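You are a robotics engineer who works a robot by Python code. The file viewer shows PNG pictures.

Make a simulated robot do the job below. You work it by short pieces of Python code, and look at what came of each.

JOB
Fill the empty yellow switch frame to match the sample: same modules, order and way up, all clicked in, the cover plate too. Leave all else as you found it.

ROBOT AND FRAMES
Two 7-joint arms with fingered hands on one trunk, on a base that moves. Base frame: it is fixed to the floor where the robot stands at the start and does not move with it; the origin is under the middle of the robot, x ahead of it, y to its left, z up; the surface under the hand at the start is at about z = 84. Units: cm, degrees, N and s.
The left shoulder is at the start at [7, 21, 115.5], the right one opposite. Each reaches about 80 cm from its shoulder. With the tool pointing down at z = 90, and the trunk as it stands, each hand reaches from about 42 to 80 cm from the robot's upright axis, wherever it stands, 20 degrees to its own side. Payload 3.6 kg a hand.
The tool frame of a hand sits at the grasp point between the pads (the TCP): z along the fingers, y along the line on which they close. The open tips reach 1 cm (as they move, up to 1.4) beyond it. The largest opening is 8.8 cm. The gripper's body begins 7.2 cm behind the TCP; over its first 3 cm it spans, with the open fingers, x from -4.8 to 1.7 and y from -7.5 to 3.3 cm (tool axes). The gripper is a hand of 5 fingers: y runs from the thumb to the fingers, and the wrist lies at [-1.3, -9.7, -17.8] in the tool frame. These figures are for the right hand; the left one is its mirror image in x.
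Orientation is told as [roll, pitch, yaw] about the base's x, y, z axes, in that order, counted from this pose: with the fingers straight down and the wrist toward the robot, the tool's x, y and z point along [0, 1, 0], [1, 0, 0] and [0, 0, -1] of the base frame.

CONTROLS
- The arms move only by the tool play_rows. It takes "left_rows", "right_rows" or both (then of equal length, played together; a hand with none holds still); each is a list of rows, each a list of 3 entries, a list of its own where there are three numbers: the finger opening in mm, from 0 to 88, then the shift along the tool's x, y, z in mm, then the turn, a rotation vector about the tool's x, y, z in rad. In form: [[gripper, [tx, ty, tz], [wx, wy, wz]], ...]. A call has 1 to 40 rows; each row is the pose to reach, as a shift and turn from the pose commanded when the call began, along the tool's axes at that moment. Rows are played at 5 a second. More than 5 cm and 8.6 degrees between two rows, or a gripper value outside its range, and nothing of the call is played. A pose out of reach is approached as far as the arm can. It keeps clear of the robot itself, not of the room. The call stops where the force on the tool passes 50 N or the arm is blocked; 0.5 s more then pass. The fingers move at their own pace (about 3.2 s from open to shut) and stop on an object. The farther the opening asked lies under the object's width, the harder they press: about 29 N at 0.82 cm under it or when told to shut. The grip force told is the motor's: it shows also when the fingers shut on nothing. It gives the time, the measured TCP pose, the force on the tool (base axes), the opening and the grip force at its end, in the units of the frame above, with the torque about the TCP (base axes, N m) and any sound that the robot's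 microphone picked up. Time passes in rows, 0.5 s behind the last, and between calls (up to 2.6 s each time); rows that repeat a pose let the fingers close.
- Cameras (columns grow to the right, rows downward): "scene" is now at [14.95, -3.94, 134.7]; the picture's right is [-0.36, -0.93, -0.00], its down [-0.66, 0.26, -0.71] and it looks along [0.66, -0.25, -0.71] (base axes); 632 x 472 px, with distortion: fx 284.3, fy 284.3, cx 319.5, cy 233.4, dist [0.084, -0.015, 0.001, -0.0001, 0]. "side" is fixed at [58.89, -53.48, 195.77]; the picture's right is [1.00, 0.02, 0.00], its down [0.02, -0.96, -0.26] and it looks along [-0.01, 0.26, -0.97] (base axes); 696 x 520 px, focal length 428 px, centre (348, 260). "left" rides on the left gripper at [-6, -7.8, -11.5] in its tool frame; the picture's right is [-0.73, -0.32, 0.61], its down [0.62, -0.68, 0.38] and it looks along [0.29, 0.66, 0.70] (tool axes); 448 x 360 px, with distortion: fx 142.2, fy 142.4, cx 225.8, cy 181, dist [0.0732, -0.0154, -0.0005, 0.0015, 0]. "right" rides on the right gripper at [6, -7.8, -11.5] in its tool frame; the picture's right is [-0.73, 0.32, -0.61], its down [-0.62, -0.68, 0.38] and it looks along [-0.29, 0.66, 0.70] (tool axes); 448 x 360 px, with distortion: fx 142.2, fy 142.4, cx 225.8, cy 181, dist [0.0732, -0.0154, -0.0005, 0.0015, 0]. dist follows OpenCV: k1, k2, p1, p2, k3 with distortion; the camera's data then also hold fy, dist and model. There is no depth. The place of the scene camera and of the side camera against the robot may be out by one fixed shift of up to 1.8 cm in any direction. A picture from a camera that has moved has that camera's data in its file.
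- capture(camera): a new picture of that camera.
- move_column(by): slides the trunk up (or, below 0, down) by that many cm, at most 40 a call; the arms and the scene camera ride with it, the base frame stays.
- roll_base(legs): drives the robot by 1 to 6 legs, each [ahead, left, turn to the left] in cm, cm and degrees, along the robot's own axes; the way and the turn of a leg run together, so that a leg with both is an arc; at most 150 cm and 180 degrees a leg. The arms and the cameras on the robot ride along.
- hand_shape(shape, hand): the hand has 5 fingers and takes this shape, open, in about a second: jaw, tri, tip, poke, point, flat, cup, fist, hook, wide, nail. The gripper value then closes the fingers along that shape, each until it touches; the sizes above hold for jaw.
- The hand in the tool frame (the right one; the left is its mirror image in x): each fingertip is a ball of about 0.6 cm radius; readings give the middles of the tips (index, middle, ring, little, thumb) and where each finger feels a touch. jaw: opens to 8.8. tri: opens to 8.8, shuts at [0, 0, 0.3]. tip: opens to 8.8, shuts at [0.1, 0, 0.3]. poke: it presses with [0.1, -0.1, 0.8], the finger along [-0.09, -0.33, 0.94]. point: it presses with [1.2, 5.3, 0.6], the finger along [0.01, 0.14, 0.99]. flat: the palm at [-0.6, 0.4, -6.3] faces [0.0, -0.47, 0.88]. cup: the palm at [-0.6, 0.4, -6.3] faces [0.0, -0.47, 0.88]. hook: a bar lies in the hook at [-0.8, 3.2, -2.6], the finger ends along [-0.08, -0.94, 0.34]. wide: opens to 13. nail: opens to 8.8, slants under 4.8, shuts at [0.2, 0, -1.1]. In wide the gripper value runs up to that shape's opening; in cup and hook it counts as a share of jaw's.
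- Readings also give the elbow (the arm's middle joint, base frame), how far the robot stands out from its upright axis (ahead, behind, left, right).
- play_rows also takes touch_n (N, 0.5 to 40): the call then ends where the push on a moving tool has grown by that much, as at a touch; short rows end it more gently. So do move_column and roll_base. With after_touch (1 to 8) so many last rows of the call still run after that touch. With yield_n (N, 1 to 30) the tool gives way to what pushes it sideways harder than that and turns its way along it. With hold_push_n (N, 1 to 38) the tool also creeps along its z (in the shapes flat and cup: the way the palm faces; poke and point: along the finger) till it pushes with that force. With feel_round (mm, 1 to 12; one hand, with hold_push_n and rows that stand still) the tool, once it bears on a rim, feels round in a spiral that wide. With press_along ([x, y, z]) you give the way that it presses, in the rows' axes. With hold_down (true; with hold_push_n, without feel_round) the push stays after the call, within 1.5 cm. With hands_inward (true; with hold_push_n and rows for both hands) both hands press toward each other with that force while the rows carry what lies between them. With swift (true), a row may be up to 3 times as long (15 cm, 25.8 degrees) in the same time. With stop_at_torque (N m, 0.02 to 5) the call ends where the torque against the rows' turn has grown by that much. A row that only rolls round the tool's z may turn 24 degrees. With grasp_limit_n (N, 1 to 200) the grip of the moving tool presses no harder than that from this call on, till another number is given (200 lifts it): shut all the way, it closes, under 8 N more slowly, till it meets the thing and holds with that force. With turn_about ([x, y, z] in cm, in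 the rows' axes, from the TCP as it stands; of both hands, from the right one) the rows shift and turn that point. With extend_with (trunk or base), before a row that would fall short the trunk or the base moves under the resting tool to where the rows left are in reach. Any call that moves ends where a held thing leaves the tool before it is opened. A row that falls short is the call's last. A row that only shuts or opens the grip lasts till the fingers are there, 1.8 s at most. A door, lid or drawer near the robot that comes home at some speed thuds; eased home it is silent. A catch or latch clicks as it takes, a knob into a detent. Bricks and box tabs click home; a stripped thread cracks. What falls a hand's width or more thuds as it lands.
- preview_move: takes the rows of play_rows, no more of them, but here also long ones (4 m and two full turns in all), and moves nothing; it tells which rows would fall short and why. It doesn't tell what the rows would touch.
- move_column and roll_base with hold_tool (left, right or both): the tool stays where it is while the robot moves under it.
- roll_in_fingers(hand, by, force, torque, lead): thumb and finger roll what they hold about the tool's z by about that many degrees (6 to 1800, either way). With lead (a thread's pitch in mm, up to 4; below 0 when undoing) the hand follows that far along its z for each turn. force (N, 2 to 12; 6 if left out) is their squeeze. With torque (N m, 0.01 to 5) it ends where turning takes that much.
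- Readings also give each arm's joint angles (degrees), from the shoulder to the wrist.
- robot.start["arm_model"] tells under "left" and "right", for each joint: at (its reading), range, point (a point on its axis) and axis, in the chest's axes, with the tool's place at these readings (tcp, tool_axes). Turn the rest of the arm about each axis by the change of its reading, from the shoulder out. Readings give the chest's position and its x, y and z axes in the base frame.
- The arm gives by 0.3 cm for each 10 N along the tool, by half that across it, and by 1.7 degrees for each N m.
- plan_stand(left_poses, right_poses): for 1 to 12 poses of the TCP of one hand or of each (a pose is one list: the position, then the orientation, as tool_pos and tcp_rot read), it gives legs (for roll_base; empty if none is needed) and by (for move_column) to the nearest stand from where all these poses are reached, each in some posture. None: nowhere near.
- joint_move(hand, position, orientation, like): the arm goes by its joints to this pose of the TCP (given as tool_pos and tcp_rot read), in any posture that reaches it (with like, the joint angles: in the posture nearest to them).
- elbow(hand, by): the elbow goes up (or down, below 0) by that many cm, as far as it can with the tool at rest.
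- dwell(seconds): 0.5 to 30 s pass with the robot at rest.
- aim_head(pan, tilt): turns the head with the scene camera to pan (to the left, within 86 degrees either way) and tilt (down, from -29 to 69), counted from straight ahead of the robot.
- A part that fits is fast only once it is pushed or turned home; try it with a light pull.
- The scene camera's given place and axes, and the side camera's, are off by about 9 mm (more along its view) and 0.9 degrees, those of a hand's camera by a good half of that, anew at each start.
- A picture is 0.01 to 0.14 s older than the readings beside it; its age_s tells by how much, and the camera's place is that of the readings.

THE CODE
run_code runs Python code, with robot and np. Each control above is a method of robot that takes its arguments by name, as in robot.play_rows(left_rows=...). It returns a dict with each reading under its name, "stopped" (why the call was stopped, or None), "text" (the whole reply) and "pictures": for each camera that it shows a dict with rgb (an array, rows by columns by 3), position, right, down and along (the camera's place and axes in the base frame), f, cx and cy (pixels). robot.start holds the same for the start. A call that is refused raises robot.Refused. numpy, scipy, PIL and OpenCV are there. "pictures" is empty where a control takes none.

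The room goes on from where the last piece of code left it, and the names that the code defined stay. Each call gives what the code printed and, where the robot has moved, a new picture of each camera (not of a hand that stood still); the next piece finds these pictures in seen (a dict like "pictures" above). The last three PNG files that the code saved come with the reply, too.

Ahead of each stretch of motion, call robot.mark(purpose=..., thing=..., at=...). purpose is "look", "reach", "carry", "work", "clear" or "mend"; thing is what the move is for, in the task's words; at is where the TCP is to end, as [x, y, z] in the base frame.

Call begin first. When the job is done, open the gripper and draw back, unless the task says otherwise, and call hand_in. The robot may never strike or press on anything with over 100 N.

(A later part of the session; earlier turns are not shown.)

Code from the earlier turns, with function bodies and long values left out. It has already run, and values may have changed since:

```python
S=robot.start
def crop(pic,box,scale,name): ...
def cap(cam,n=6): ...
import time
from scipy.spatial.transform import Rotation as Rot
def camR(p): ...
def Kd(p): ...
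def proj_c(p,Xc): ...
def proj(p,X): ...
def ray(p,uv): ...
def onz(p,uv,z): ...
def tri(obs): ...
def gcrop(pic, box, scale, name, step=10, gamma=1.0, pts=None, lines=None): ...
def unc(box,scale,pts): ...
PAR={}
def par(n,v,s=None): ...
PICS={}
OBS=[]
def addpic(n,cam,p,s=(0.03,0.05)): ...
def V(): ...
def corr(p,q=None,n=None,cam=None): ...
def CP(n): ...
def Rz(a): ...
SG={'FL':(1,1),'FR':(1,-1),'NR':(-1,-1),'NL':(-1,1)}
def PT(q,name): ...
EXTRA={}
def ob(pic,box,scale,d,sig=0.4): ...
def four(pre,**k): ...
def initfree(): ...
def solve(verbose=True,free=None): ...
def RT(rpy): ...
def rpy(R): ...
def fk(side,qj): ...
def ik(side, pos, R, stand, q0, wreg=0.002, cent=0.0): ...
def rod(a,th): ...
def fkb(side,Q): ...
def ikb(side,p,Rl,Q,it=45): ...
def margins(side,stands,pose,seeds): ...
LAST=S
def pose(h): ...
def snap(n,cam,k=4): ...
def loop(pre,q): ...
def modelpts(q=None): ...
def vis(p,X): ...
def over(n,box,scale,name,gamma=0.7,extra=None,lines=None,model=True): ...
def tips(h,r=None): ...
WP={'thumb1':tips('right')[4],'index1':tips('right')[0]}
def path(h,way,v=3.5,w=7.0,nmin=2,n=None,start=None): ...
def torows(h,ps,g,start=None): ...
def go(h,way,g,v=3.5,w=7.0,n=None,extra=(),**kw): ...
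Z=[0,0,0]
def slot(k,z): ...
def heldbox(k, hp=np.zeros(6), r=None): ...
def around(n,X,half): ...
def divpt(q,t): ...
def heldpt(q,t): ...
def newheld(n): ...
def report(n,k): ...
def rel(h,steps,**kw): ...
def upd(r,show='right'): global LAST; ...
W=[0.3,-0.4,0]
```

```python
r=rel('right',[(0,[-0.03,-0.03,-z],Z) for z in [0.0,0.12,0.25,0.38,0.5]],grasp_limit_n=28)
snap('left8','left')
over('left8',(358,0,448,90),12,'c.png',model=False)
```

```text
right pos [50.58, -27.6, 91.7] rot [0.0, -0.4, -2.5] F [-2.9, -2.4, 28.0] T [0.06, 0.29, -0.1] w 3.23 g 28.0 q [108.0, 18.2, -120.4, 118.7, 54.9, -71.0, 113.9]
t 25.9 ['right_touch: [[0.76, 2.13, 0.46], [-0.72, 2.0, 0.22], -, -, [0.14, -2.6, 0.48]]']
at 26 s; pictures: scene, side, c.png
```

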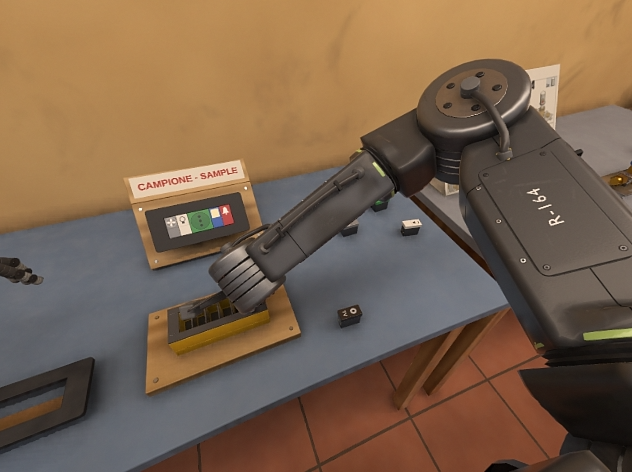

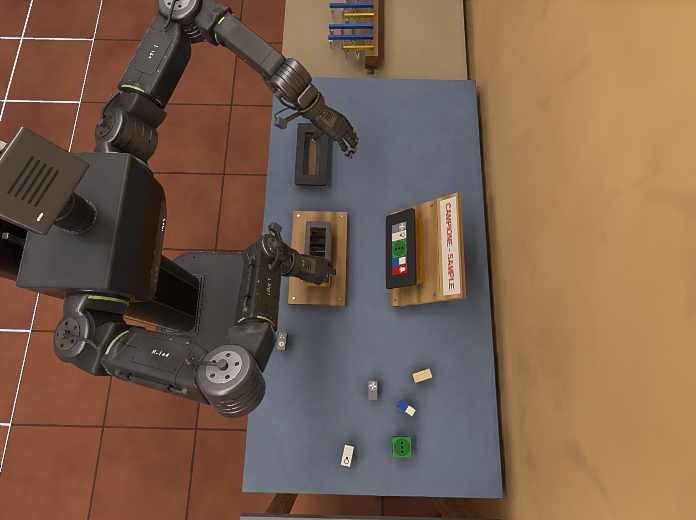

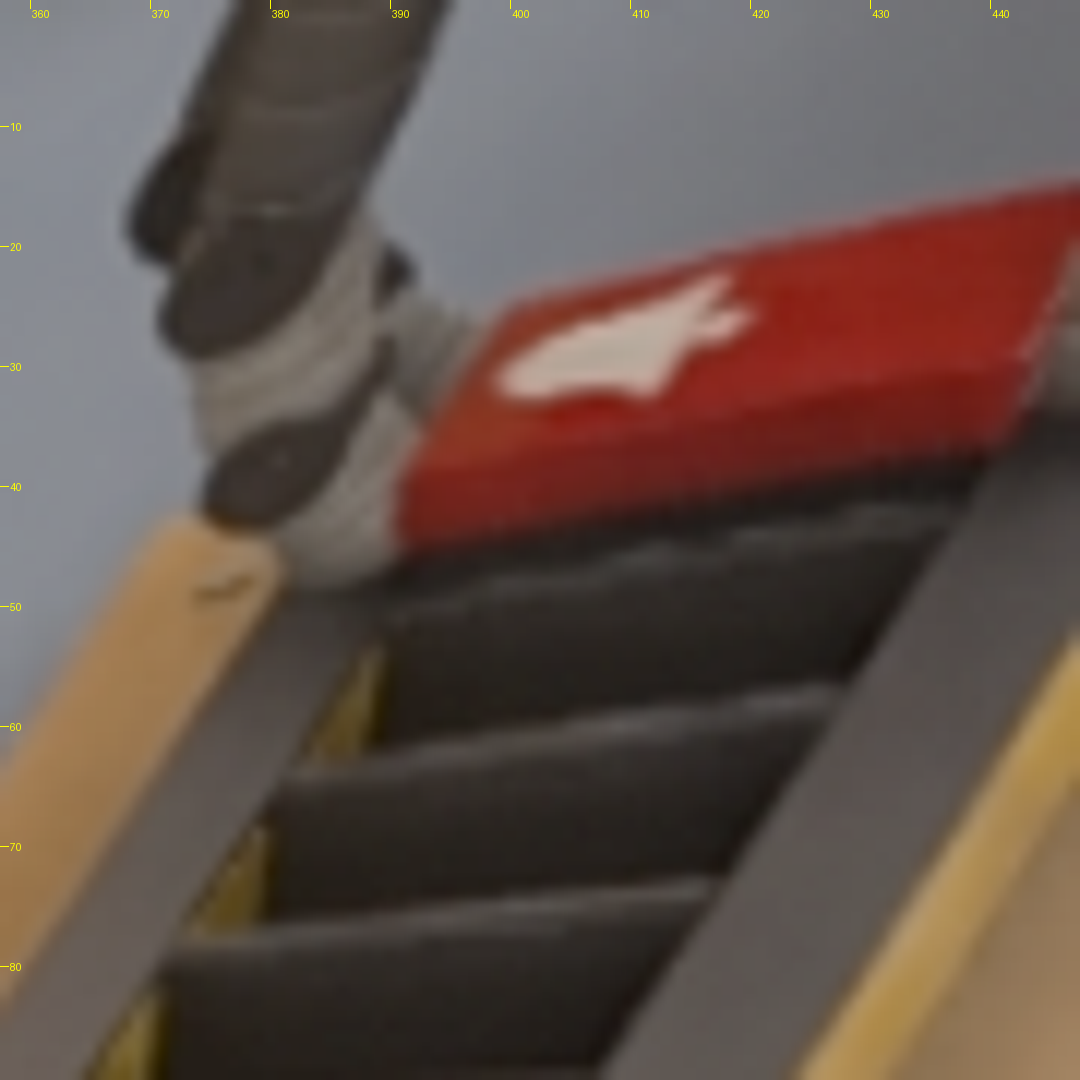

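```python
r=rel('right',[(50,[0,0,0.5],Z),(52,[0,0,1.0],Z),(52,[0,0,1.0],Z),(52,[0.1,0,2.0],[0,0,1]),(50,[0.3,0.03,2.9],[0,0,2]),(6,[0.3,0.03,2.9],[0,0,2])],grasp_limit_n=18)
print(r['right_fingertips'])
snap('left9','left'); snap('right9','right')
over('left9',(358,0,448,90),12,'c.png',model=False,extra=tips('right'))
over('right9',(150,150,270,280),8,'a.png',model=False)
```

```text
right pos [50.78, -27.66, 93.3] rot [-0.4, 0.0, -0.3] F [-1.0, 0.1, -0.7] T [0.0, 0.0, 0.02] w 0.42 g 0.0 q [110.9, 19.1, -119.6, 119.5, 57.6, -69.7, 110.5]
t 28.7 []
[[0.75, 0.92, 0.39], [-0.76, 0.99, 0.44], [-2.16, -0.61, -4.72], [-3.05, -0.7, -5.15], [-0.04, -0.98, 0.27]]
at 29 s; pictures: scene, right, side, c.png, a.png
```

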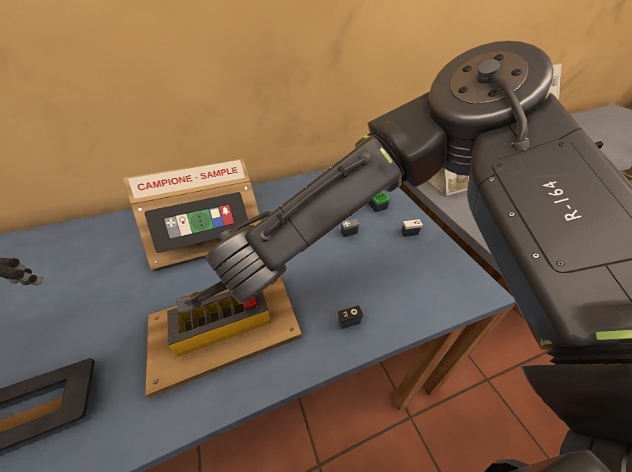

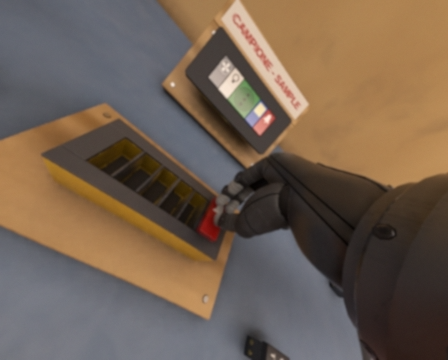

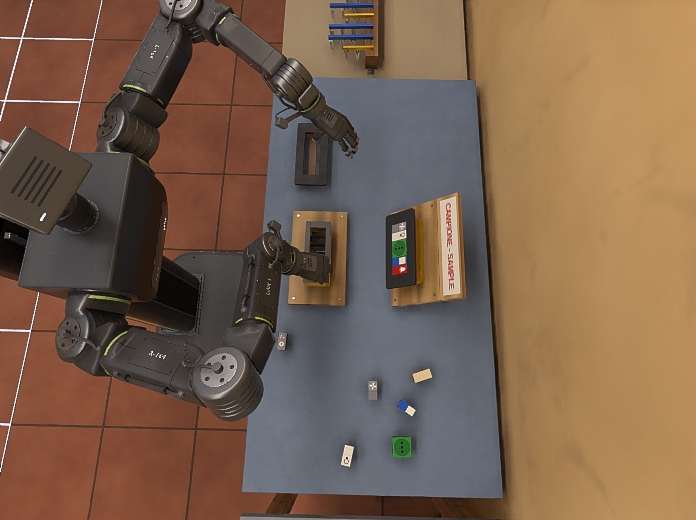

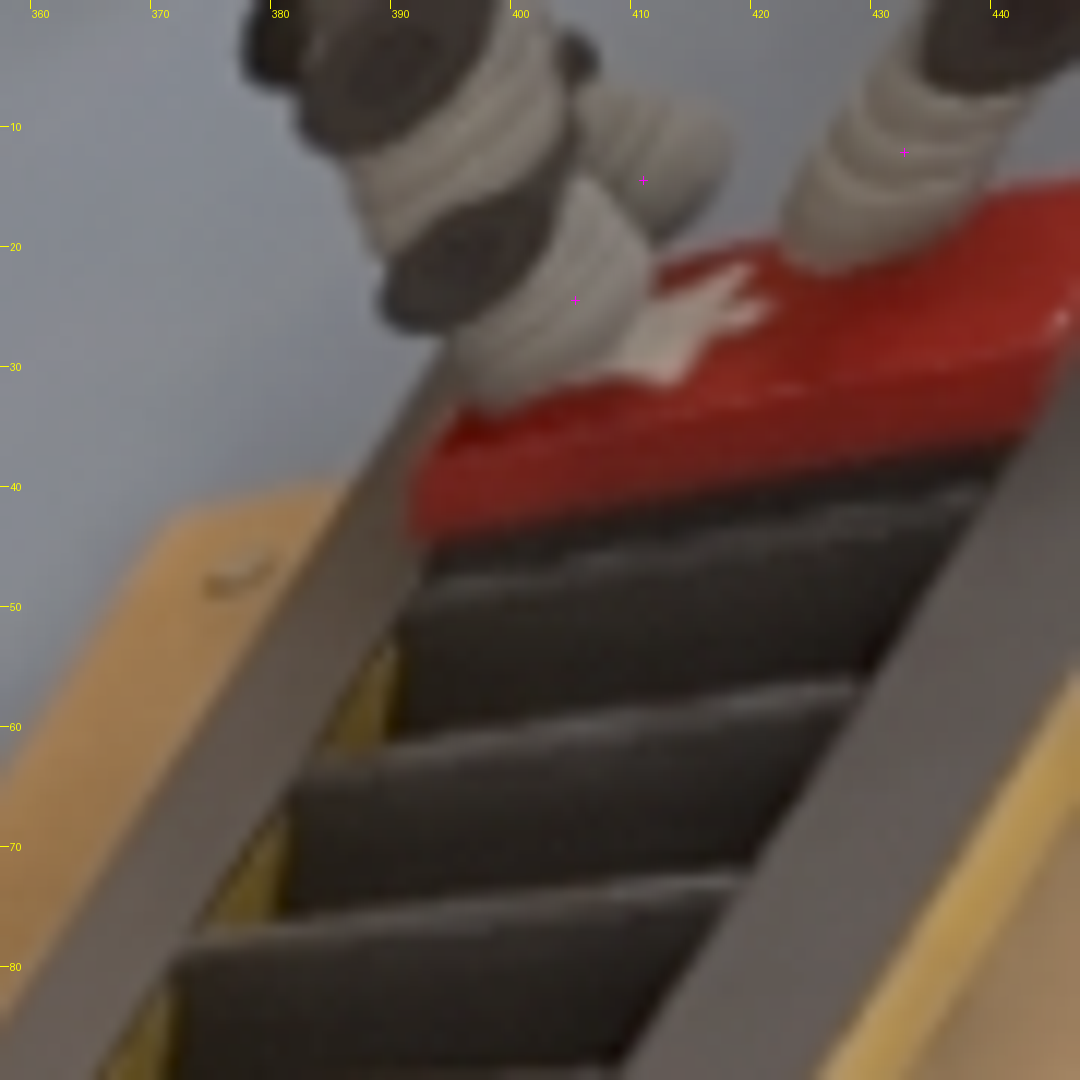

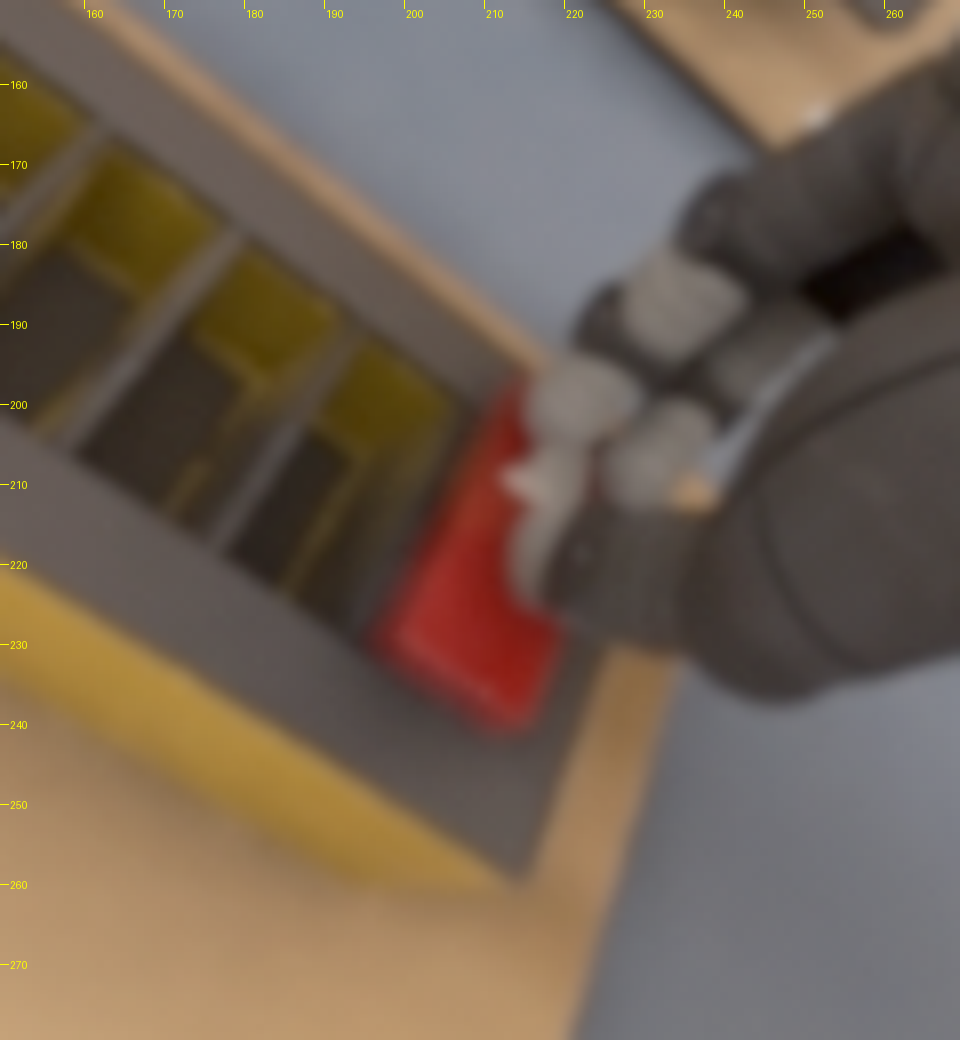

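```python
r=rel('right',[(6,[-0.35,0.0,-z],Z) for z in [0.15,0.4,0.6,0.8,1.0,1.2,1.4,1.6]],touch_n=28)
snap('left10','left')
over('left10',(358,0,448,90),12,'c.png',model=False)
```

```text
right pos [50.31, -27.52, 92.42] rot [-0.4, 0.1, -0.2] F [-5.3, -0.3, 15.3] T [-0.02, 0.07, 0.01] w 0.68 g 0.0 q [109.2, 18.8, -120.2, 119.5, 55.7, -69.8, 111.6]
t 30.9 ['right_touch: [-, -, -, -, [0.22, -0.27, 0.6]]', 'heard: snap']
at 31 s; pictures: scene, right, side, c.png
```

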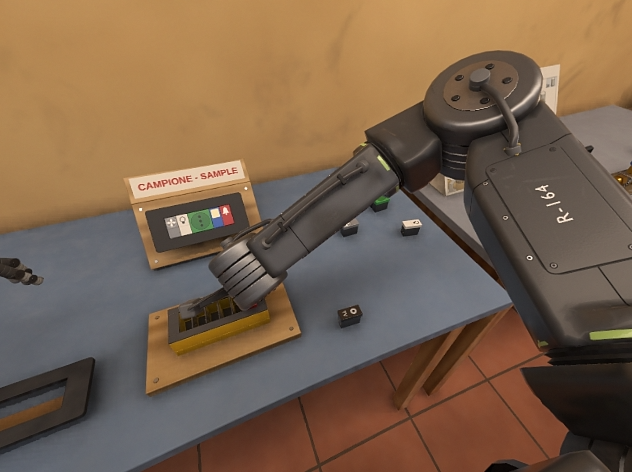

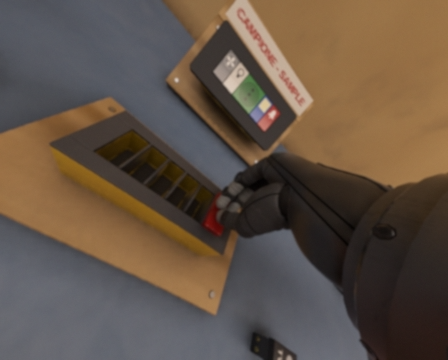

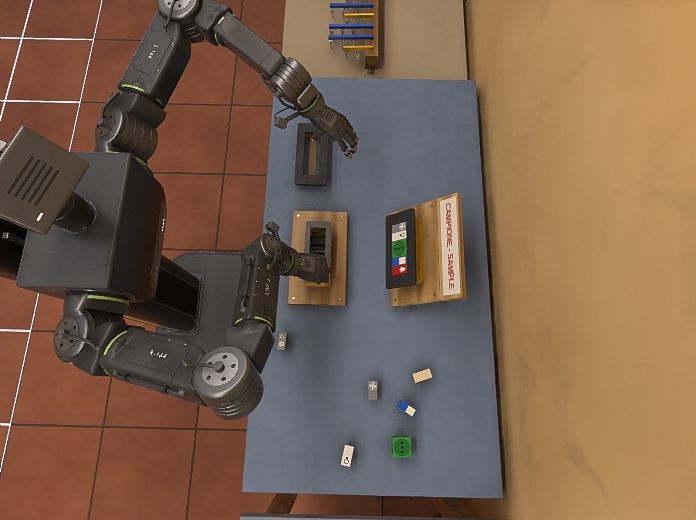

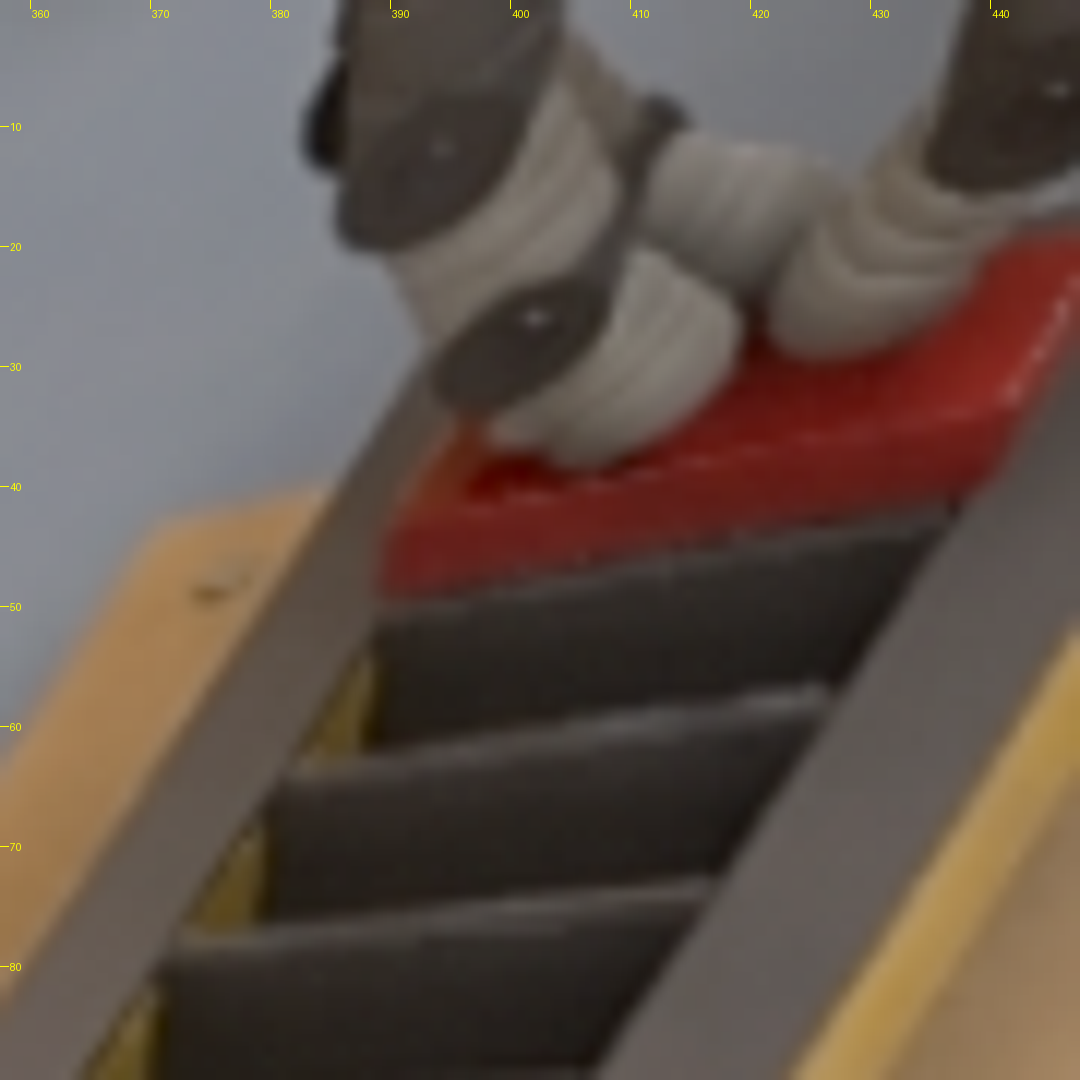

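```python
def go(h,way,g,v=3.5,w=7.0,n=None,extra=(),off=(0,0,0),g0=None,**kw):
    p0,R0=pose(h); st=(p0+np.array(off),R0)
    ps=path(h,way,v,w,n=n,start=st); G=np.full(len(ps),float(g))
    if g0: G[:g0[1]]=g0[0]
    rows=torows(h,ps,G,start=st)
    for gg in extra: rows.append([float(gg),rows[-1][1],rows[-1][2]])
    t=robot.preview_move(**{h+'_rows':rows})['text']
    if 'short' in t: print('NOT MOVED:',t); return None
    return upd(robot.play_rows(**{h+'_rows':rows},**kw),h)
q=V(); m=q['m_blue']; p0,_=pose('right')
robot.mark(purpose='reach',thing='blue lamp module',at=[float(m[0]),float(m[1]),87.6])
r=go('right',[(p0+[0.2,-0.6,2.5],[0,0,0]),([56,-42,96.5],[0,0,-10]),([m[0]-1.5,m[1]+1.2,93.5],[0,0,m[2]+2]),([m[0],m[1],89.8],[0,0,m[2]])],57,off=(0.1,-0.1,-0.7),g0=(6,1))
if r:
    snap('right11','right'); snap('left11','left'); snap('scene11','scene')
    over('right11',(160,160,280,280),9,'a.png',extra=tips('right'))
    over('scene11',(160,265,280,365),9,'b.png',model=False)
```

```text
right pos [73.37, -60.1, 89.96] rot [0.4, 0.0, -33.6] F [-0.6, 0.5, 0.1] T [-0.01, 0.01, -0.01] w 5.6 g 0.0 q [96.9, 35.6, -121.7, 60.8, 71.3, -51.3, 73.5]
t 35.6 []
at 36 s; pictures: scene, right, side, a.png, b.png
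```

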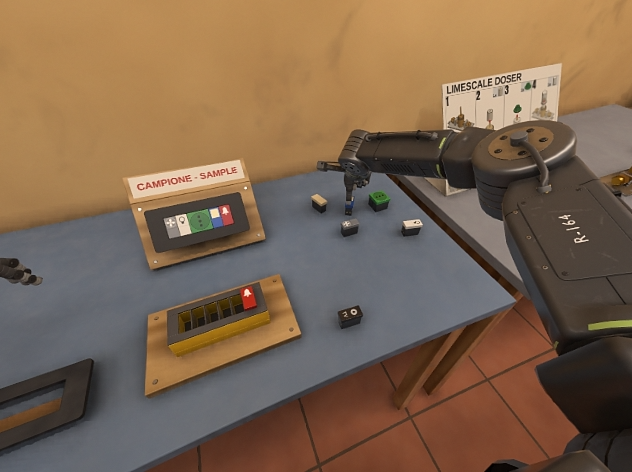

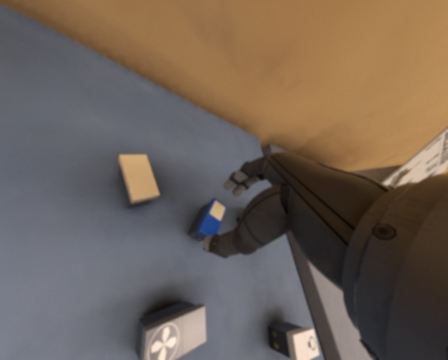

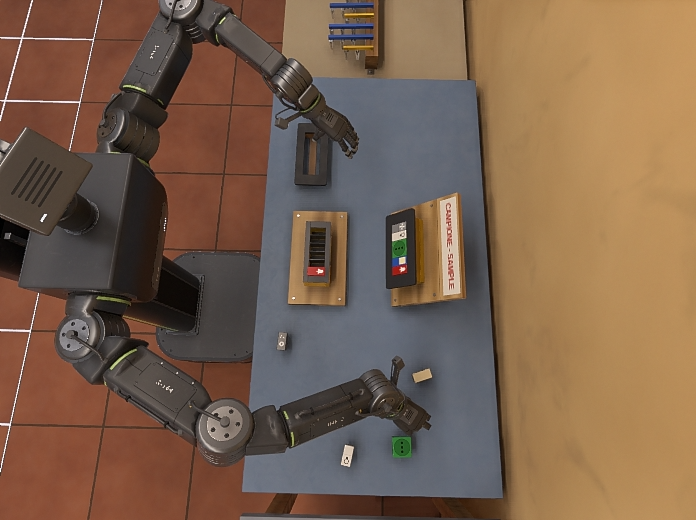

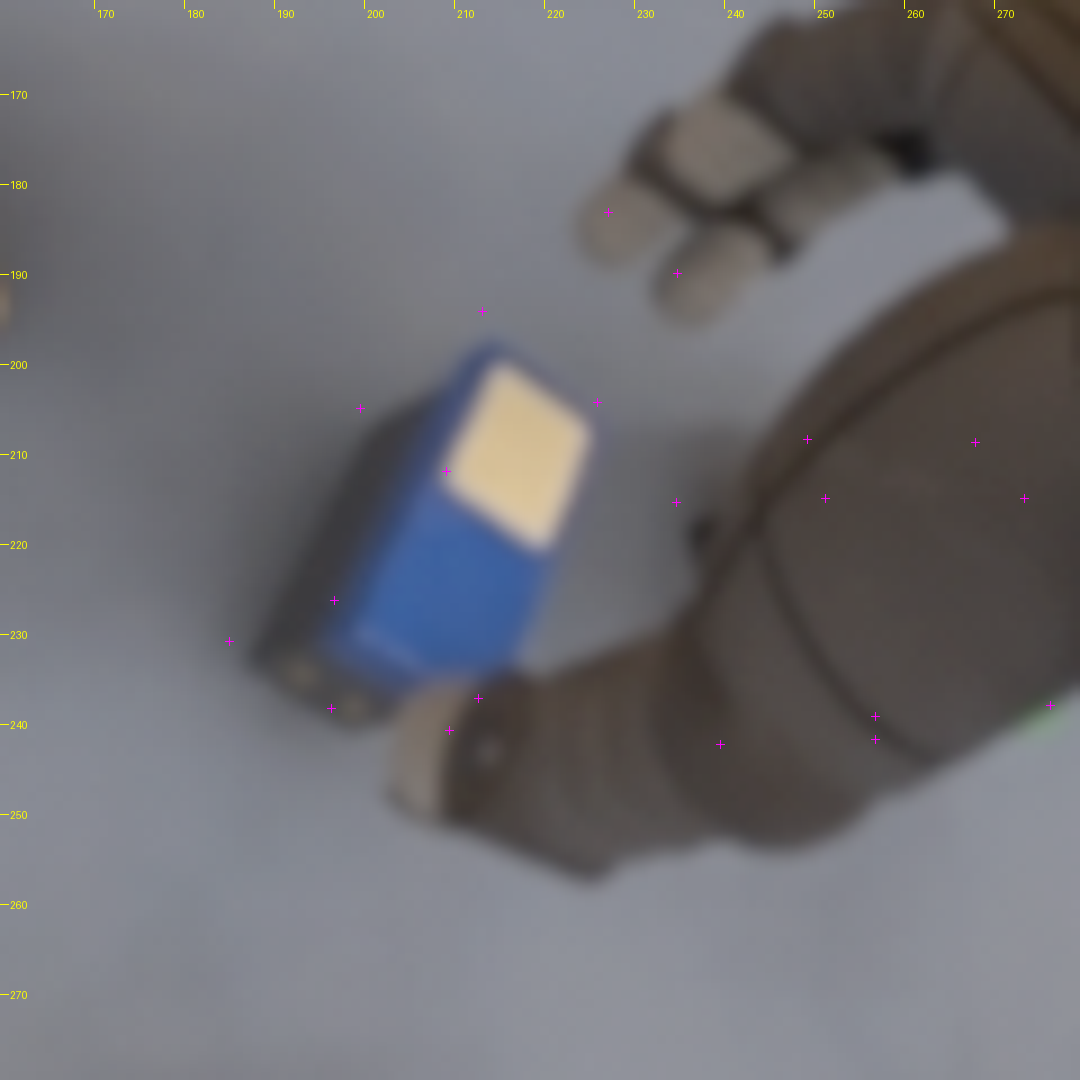

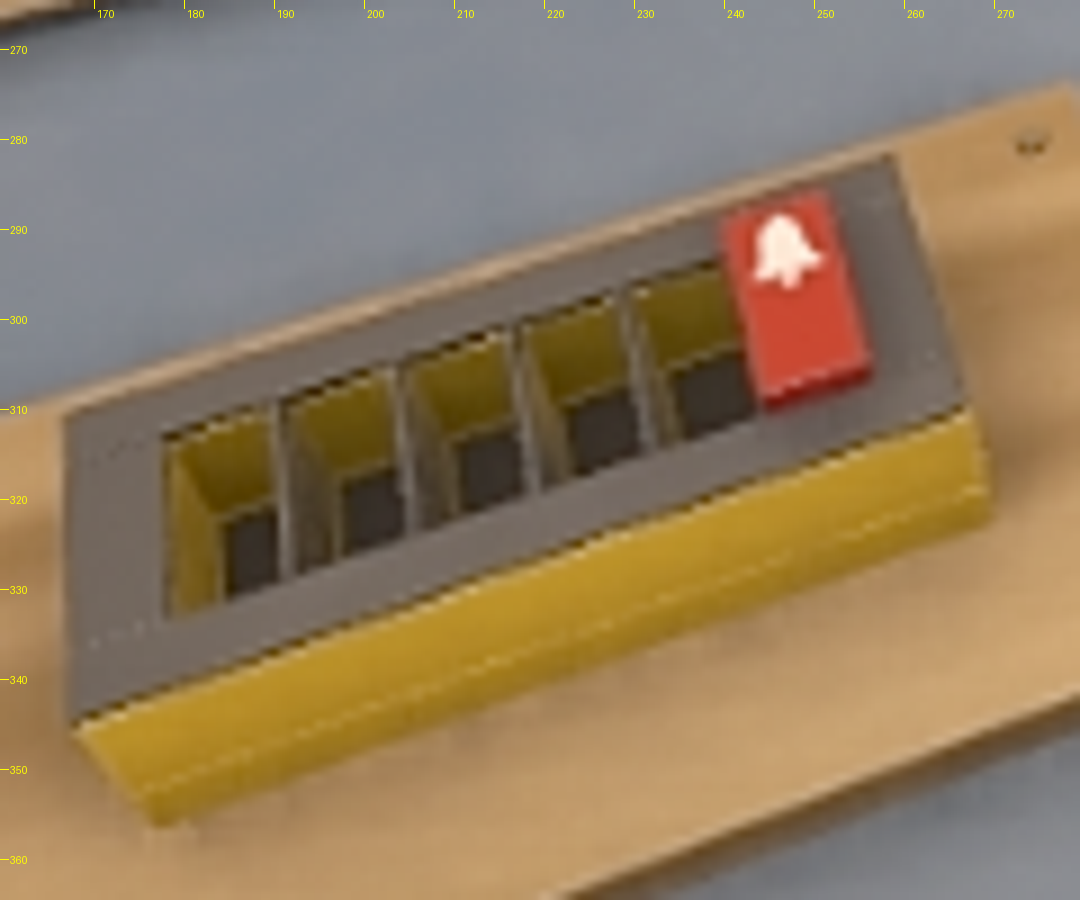

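```python
over('right11',(100,135,240,255),8,'a.png')
over('right11',(125,285,335,360),6,'b.png')
over('scene11',(300,170,430,245),10,'c.png',extra=tips('right'))
```

```text
at 36 s; pictures: a.png, b.png, c.png
```

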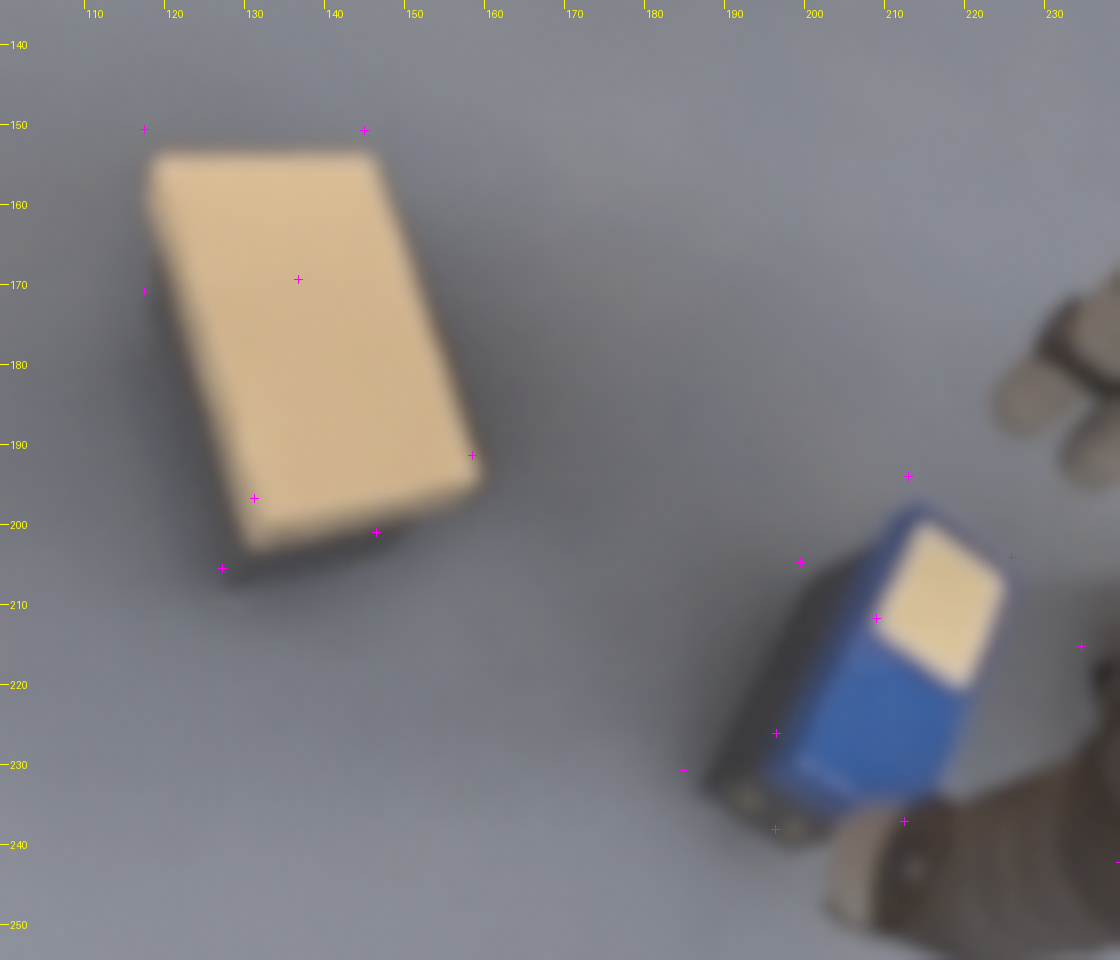

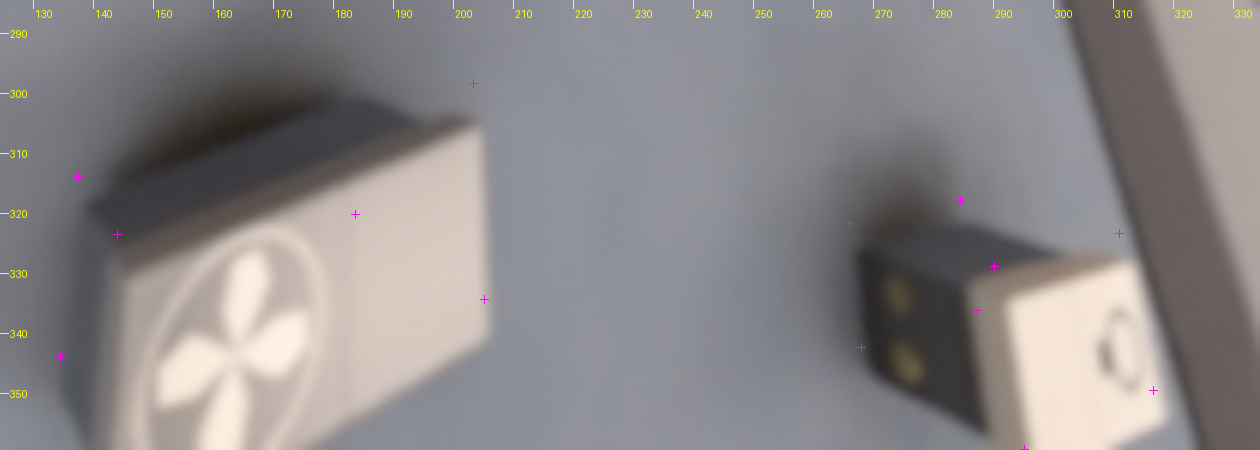

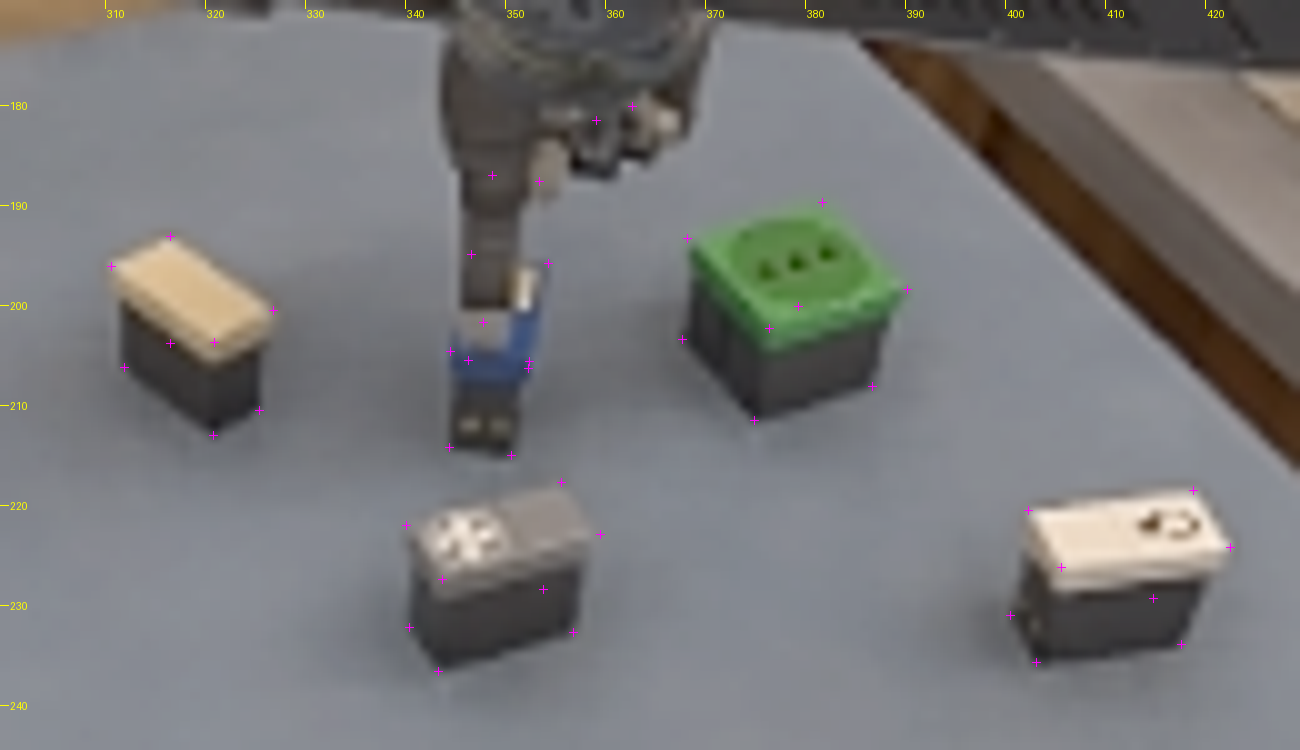

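```python
def Gof(n,q=None):
    q=q or V(); a=corr(PICS[n],q,None); b=corr(PICS[n],q,n); R=b['R']@a['R'].T
    return R,b['position']-R@a['position']
WPIC={'thumb1':'right1','index1':'right1','index2':'right2','middle2':'right2','thumb2':'right2','lindex2':'left2','lmiddle2':'left2','lring2':'left2','thumb11':'right11'}
def wpt(q,t):
    R,tt=Gof(WPIC[t[1]],q); return R@WP[t[1]]+tt
EXTRA['w']=wpt
def snap(n,cam,k=4):
    addpic(n,cam,cap(cam,k),(0.2,0.25) if cam in('left','right') else (0.05,0.08)); PICS[n]['read']=LAST; return CP(n)
for n,p in PICS.items():
    if p['cam'] in('left','right'): PAR['pic_'+n][2]=np.array([0.2]*3+[0.25]*3)
PICS['right11']['read']=LAST
WP['thumb11']=tips('right')[4]
ob('right11',(100,135),8,{**four('top:beige',FL=(152,151),FR=(373,150),NR=(485,479),NL=(260,526)),'bot:beige:NL':(230,593)},0.6)
ob('right11',(160,160),9,{**four('top:blue',FL=(494,336),FR=(614,426),NL=(349,632)),**four('bot:blue',NL=(245,663),NR=(354,733),FL=(375,426))},0.6)
ob('right11',(125,285),6,{**four('top:grey',FR=(125,278),NR=(482,125),NL=(491,338)),**four('bot:grey',FR=(85,205),FL=(60,392)),**four('top:white',NL=(1006,300),FL=(1133,259),FR=(1169,420)),**four('bot:white',NL=(858,246),NR=(869,374),FL=(972,222))},0.7)
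ob('scene11',(300,170),10,{'w:thumb11':(487,322),**four('top:beige',FL=(110,266),FR=(170,236),NR=(274,310),NL=(214,341)),'bot:beige:NL':(214,434),'bot:grey:FL':(440,670),'bot:white:NR':(1037,663),'bot:green:FL':(757,421),'top:green:C':(796,263)},0.5)
_solve=solve
def solve(verbose=True,free=None):
    initfree(); used={'pic_'+o[0] for o in OBS}
    _solve(verbose,free or [k for k in PAR if not k.startswith('pic_') or k in used])
t=time.time(); solve(); print(time.time()-t)
def truetool(n):
    h=PICS[n]['cam']; r=PICS[n]['read']; R,t=Gof(n); return R@np.array(r[h+'_tool_pos'])+t, R@RT(r[h+'_tcp_rot'])
for n in PICS:
    if any(o[0]==n for o in OBS) and n[0] in 'lr':
        R,t=Gof(n); X=PICS[n]['pos0']+PICS[n]['R0']@[0,3,14]; print(n,np.round(R@X+t-X,2),np.round(Rot.from_matrix(R).as_rotvec(degrees=True),2))
p,R=truetool('right11'); print(p,rpy(R))
```

```text
cam_scene [-0.91 -0.87 -2.06  0.21  1.    0.48] +- [0.15 0.12 0.12 0.1  0.12 0.11]
cam_side [ 0.04 -0.25 -0.39  0.12  0.13  0.18] +- [0.53 0.41 0.2  0.2  0.27 0.14]
cam_left [-0.08  0.55  0.19 -0.32  0.27  0.48] +- [0.09 0.08 0.15 0.17 0.18 0.18]
cam_right [ 0.06 -0.15  0.    0.21 -0.05 -0.01] +- [0.06 0.06 0.1  0.17 0.17 0.16]
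table [84.01] +- [0.03]
frame [ 50.45 -22.11  -0.24] +- [0.1  0.09 0.13]
ftop [90.43] +- [0.06]
fout [3.29 8.17] +- [0.01 0.02]
fin [2.   6.46] +- [0.01 0.02]
board [ 7.49 12.98] +- [0.02 0.02]
bz [85.53] +- [0.06]
screw [ 6.02 11.51  0.1 ] +- [0.02 0.02 0.03]
cover [47.59  7.92 -0.26] +- [0.14 0.11 0.18]
cz [86.89] +- [0.11]
cin [2.27 6.65] +- [0.02 0.03]
face [2.22 1.08] +- [0.01 0.01]
mh [3.59] +- [0.05]
body [1.97 0.88] +- [0.01 0.01]
m_grey [ 65.03 -56.22  89.65] +- [0.11 0.1  0.46]
dh_grey [-0.] +- [0.07]
m_white [  59.18  -70.94 -101.82] +- [0.12 0.11 0.54]
dh_white [0.03] +- [0.07]
m_green [ 71.94 -68.86  91.23] +- [0.13 0.12 0.72]
dh_green [0.] +- [0.08]
m_blue [ 73.26 -60.25 -33.41] +- [0.12 0.11 0.63]
dh_blue [0.01] +- [0.08]
m_red [ 45.76 -64.99   2.41] +- [0.11 0.11 0.5 ]
dh_red [-0.03] +- [0.07]
m_beige [ 77.17 -52.56  18.5 ] +- [0.11 0.11 0.42]
dh_beige [0.05] +- [0.06]
m_tv [ 42.34 -44.89 -93.52] +- [0.1 0.1 0.7]
dh_tv [-0.15] +- [0.08]
pitch [2.22] +- [0.01]
ft [0.76] +- [0.05]
h_red [ 50.39 -27.63  90.88   0.4   -0.64   2.35] +- [0.1  0.1  0.07 1.13 0.65 0.9 ]
scene0 rms 0.21; side0 rms 0.19; right0 rms 0.41; left0 rms 0.21; scene1 rms 0.21; right1 rms 0.48; right2 rms 0.15; scene2 rms 0.17; left2 rms 0.19; side2 rms 0.06; right5 rms 0.53; left5 rms 0.32; scene5 rms 0.25; right11 rms 0.32; scene11 rms 0.23; [('right0', 'fin:FL', [-1.1, 0.1]), ('right0', 'bot:red:NL', [-0.4, -1.5]), ('right0', 'top:red:FR', [-0.2, 1.1]), ('right1', 'w:thumb1', [2.4, -0.0]), ('right5', 'div:3:F', [1.2, -0.4]), ('right5', 'div:4:F', [1.9, -0.5]), ('right5', 'div:5:N', [-1.3, 0.5]), ('right11', 'top:grey:NR', [0.1, -1.0])]
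3.6013529300689697
left0 [-0.13 -0.08 -0.11] [-0.06  0.17  0.03]
right0 [-0.06 -0.08  0.  ] [ 0.13 -0.11  0.  ]
right1 [-0.01 -0.03 -0.08] [-0.06 -0.03 -0.01]
right2 [ 0.01  0.03 -0.08] [ 0.02 -0.   -0.  ]
left2 [-0.05  0.05 -0.12] [ 0.05  0.2  -0.02]
right5 [-0.04  0.02 -0.07] [ 0.01 -0.11 -0.1 ]
left5 [ 0.03 -0.08 -0.05] [ 0.03 -0.13 -0.17]
right11 [ 0.24  0.08 -0.14] [0.11 0.11 0.11]
[ 73.61240949 -60.02212435  89.81612141] [  0.43510316   0.15151021 -33.48786128]
at 36 s; pictures: none, as the robot has not moved
```

```python
def grasp(k,n,z=87.6,gopen=57):
    m=V()['m_'+k]; p,R=truetool(n); d=np.array([m[0],m[1],z])-p; w=Rot.from_matrix(RT([0,0,m[2]])@R.T).as_rotvec(degrees=True)
    print('d',np.round(d,2),'w',np.round(w,2))
    st=[(gopen,d*[a,a,b],w*a) for a,b in [(0.6,0.12),(1,0.4),(1,0.72),(1,0.93),(1,1)]]+[(0,d,w)]
    r=rel('right',st,grasp_limit_n=18); print(r['right_fingertips']); return r
r=grasp('blue','right11')
snap('right12','right')
over('right12',(175,170,265,260),11,'a.png',model=False,extra=np.vstack(heldbox('blue')))
```

```text
d [-0.35 -0.22 -2.22] w [-0.45  0.11  0.08]
right pos [73.08, -60.65, 87.77] rot [-0.1, -0.1, -33.5] F [-0.1, -0.7, 0.2] T [-0.01, 0.0, -0.02] w 3.53 g 12.6 q [95.4, 34.9, -124.0, 60.1, 70.8, -49.0, 75.2]
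t 38.6 ['right_touch: [[0.84, 2.31, 0.24], [-0.35, 1.92, 0.19], -, -, [-0.03, -1.95, 0.16]]']
[[0.9, 2.67, 0.38], [-0.79, 1.87, 0.19], [-2.1, -0.64, -5.09], [-3.04, -0.59, -5.6], [-0.1, -2.45, 0.14]]
at 39 s; pictures: scene, right, side, a.png
```

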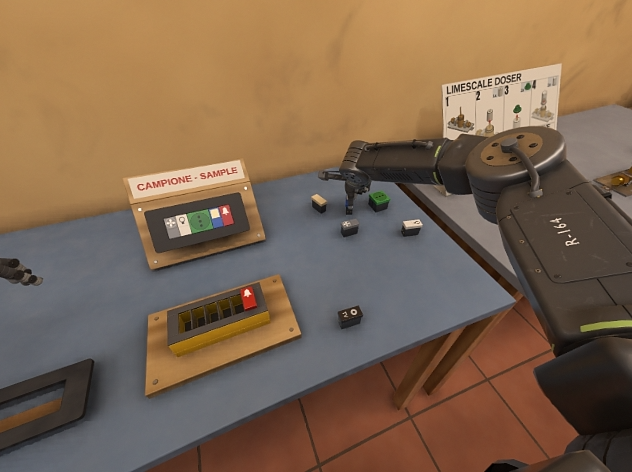

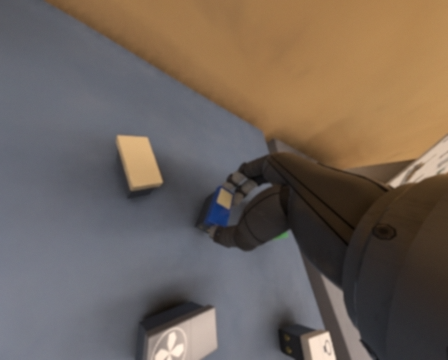

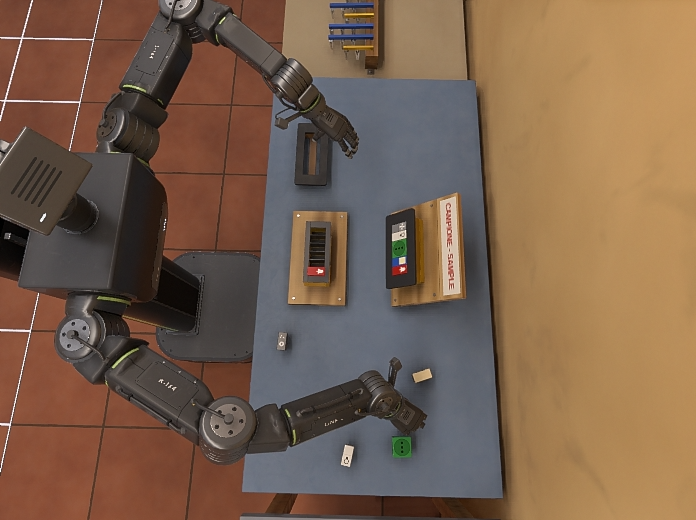

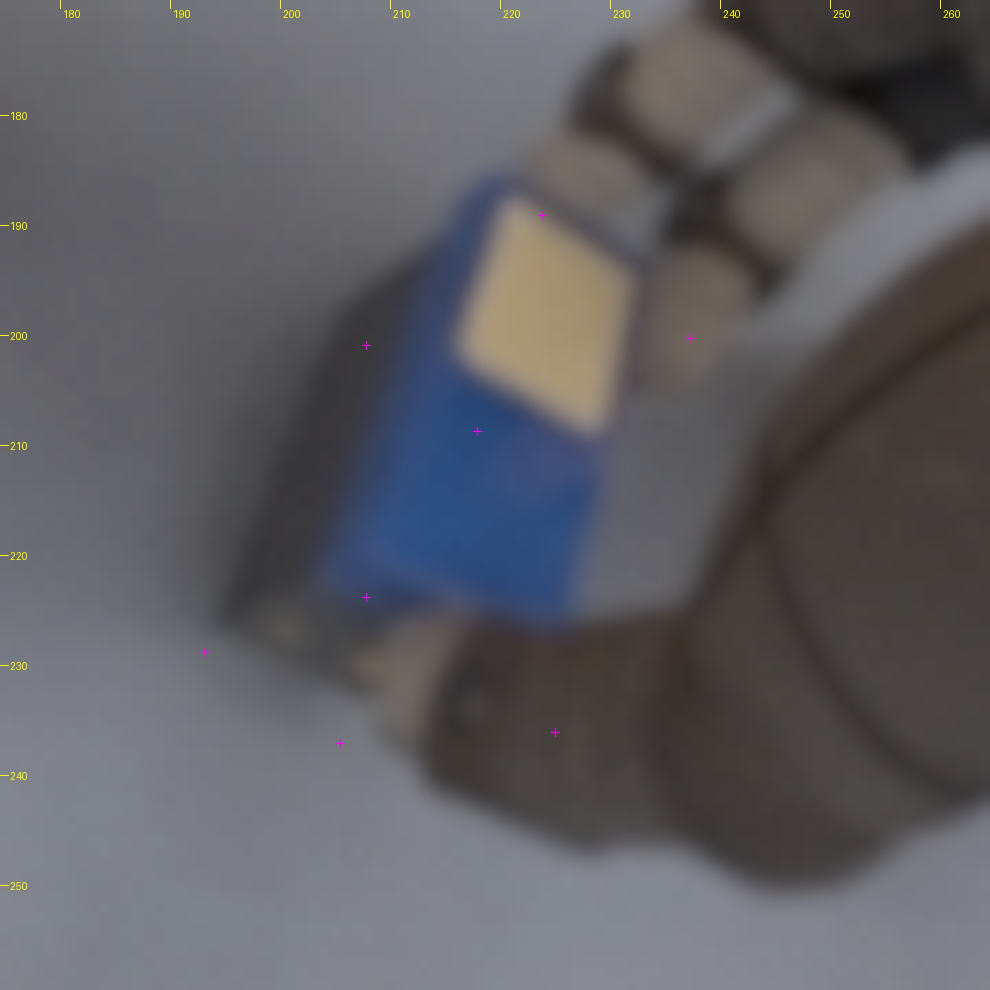

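```python
m=V()['m_blue']
robot.mark(purpose='mend',thing='blue lamp module',at=[float(m[0]),float(m[1]),87.7])
r=rel('right',[(54,Z,Z)])
snap('right13','right')
over('right13',(175,170,265,260),11,'a.png',model=False,extra=np.vstack(heldbox('blue')))
over('right13',(100,115,240,235),8,'b.png')
over('right13',(125,285,345,360),6,'c.png')
```

```text
right pos [73.08, -60.65, 87.77] rot [-0.1, -0.1, -33.5] F [0.7, 0.2, 0.0] T [0.0, 0.02, 0.0] w 5.39 g 0.1 q [95.4, 34.9, -124.0, 60.1, 70.8, -49.0, 75.2]
t 40.2 ['left_mean force: [0.12, 0.07, -0.08]', 'right_mean force: [0.15, -0.01, 0.15]']
at 40 s; pictures: scene, right, side, a.png, b.png, c.png
```

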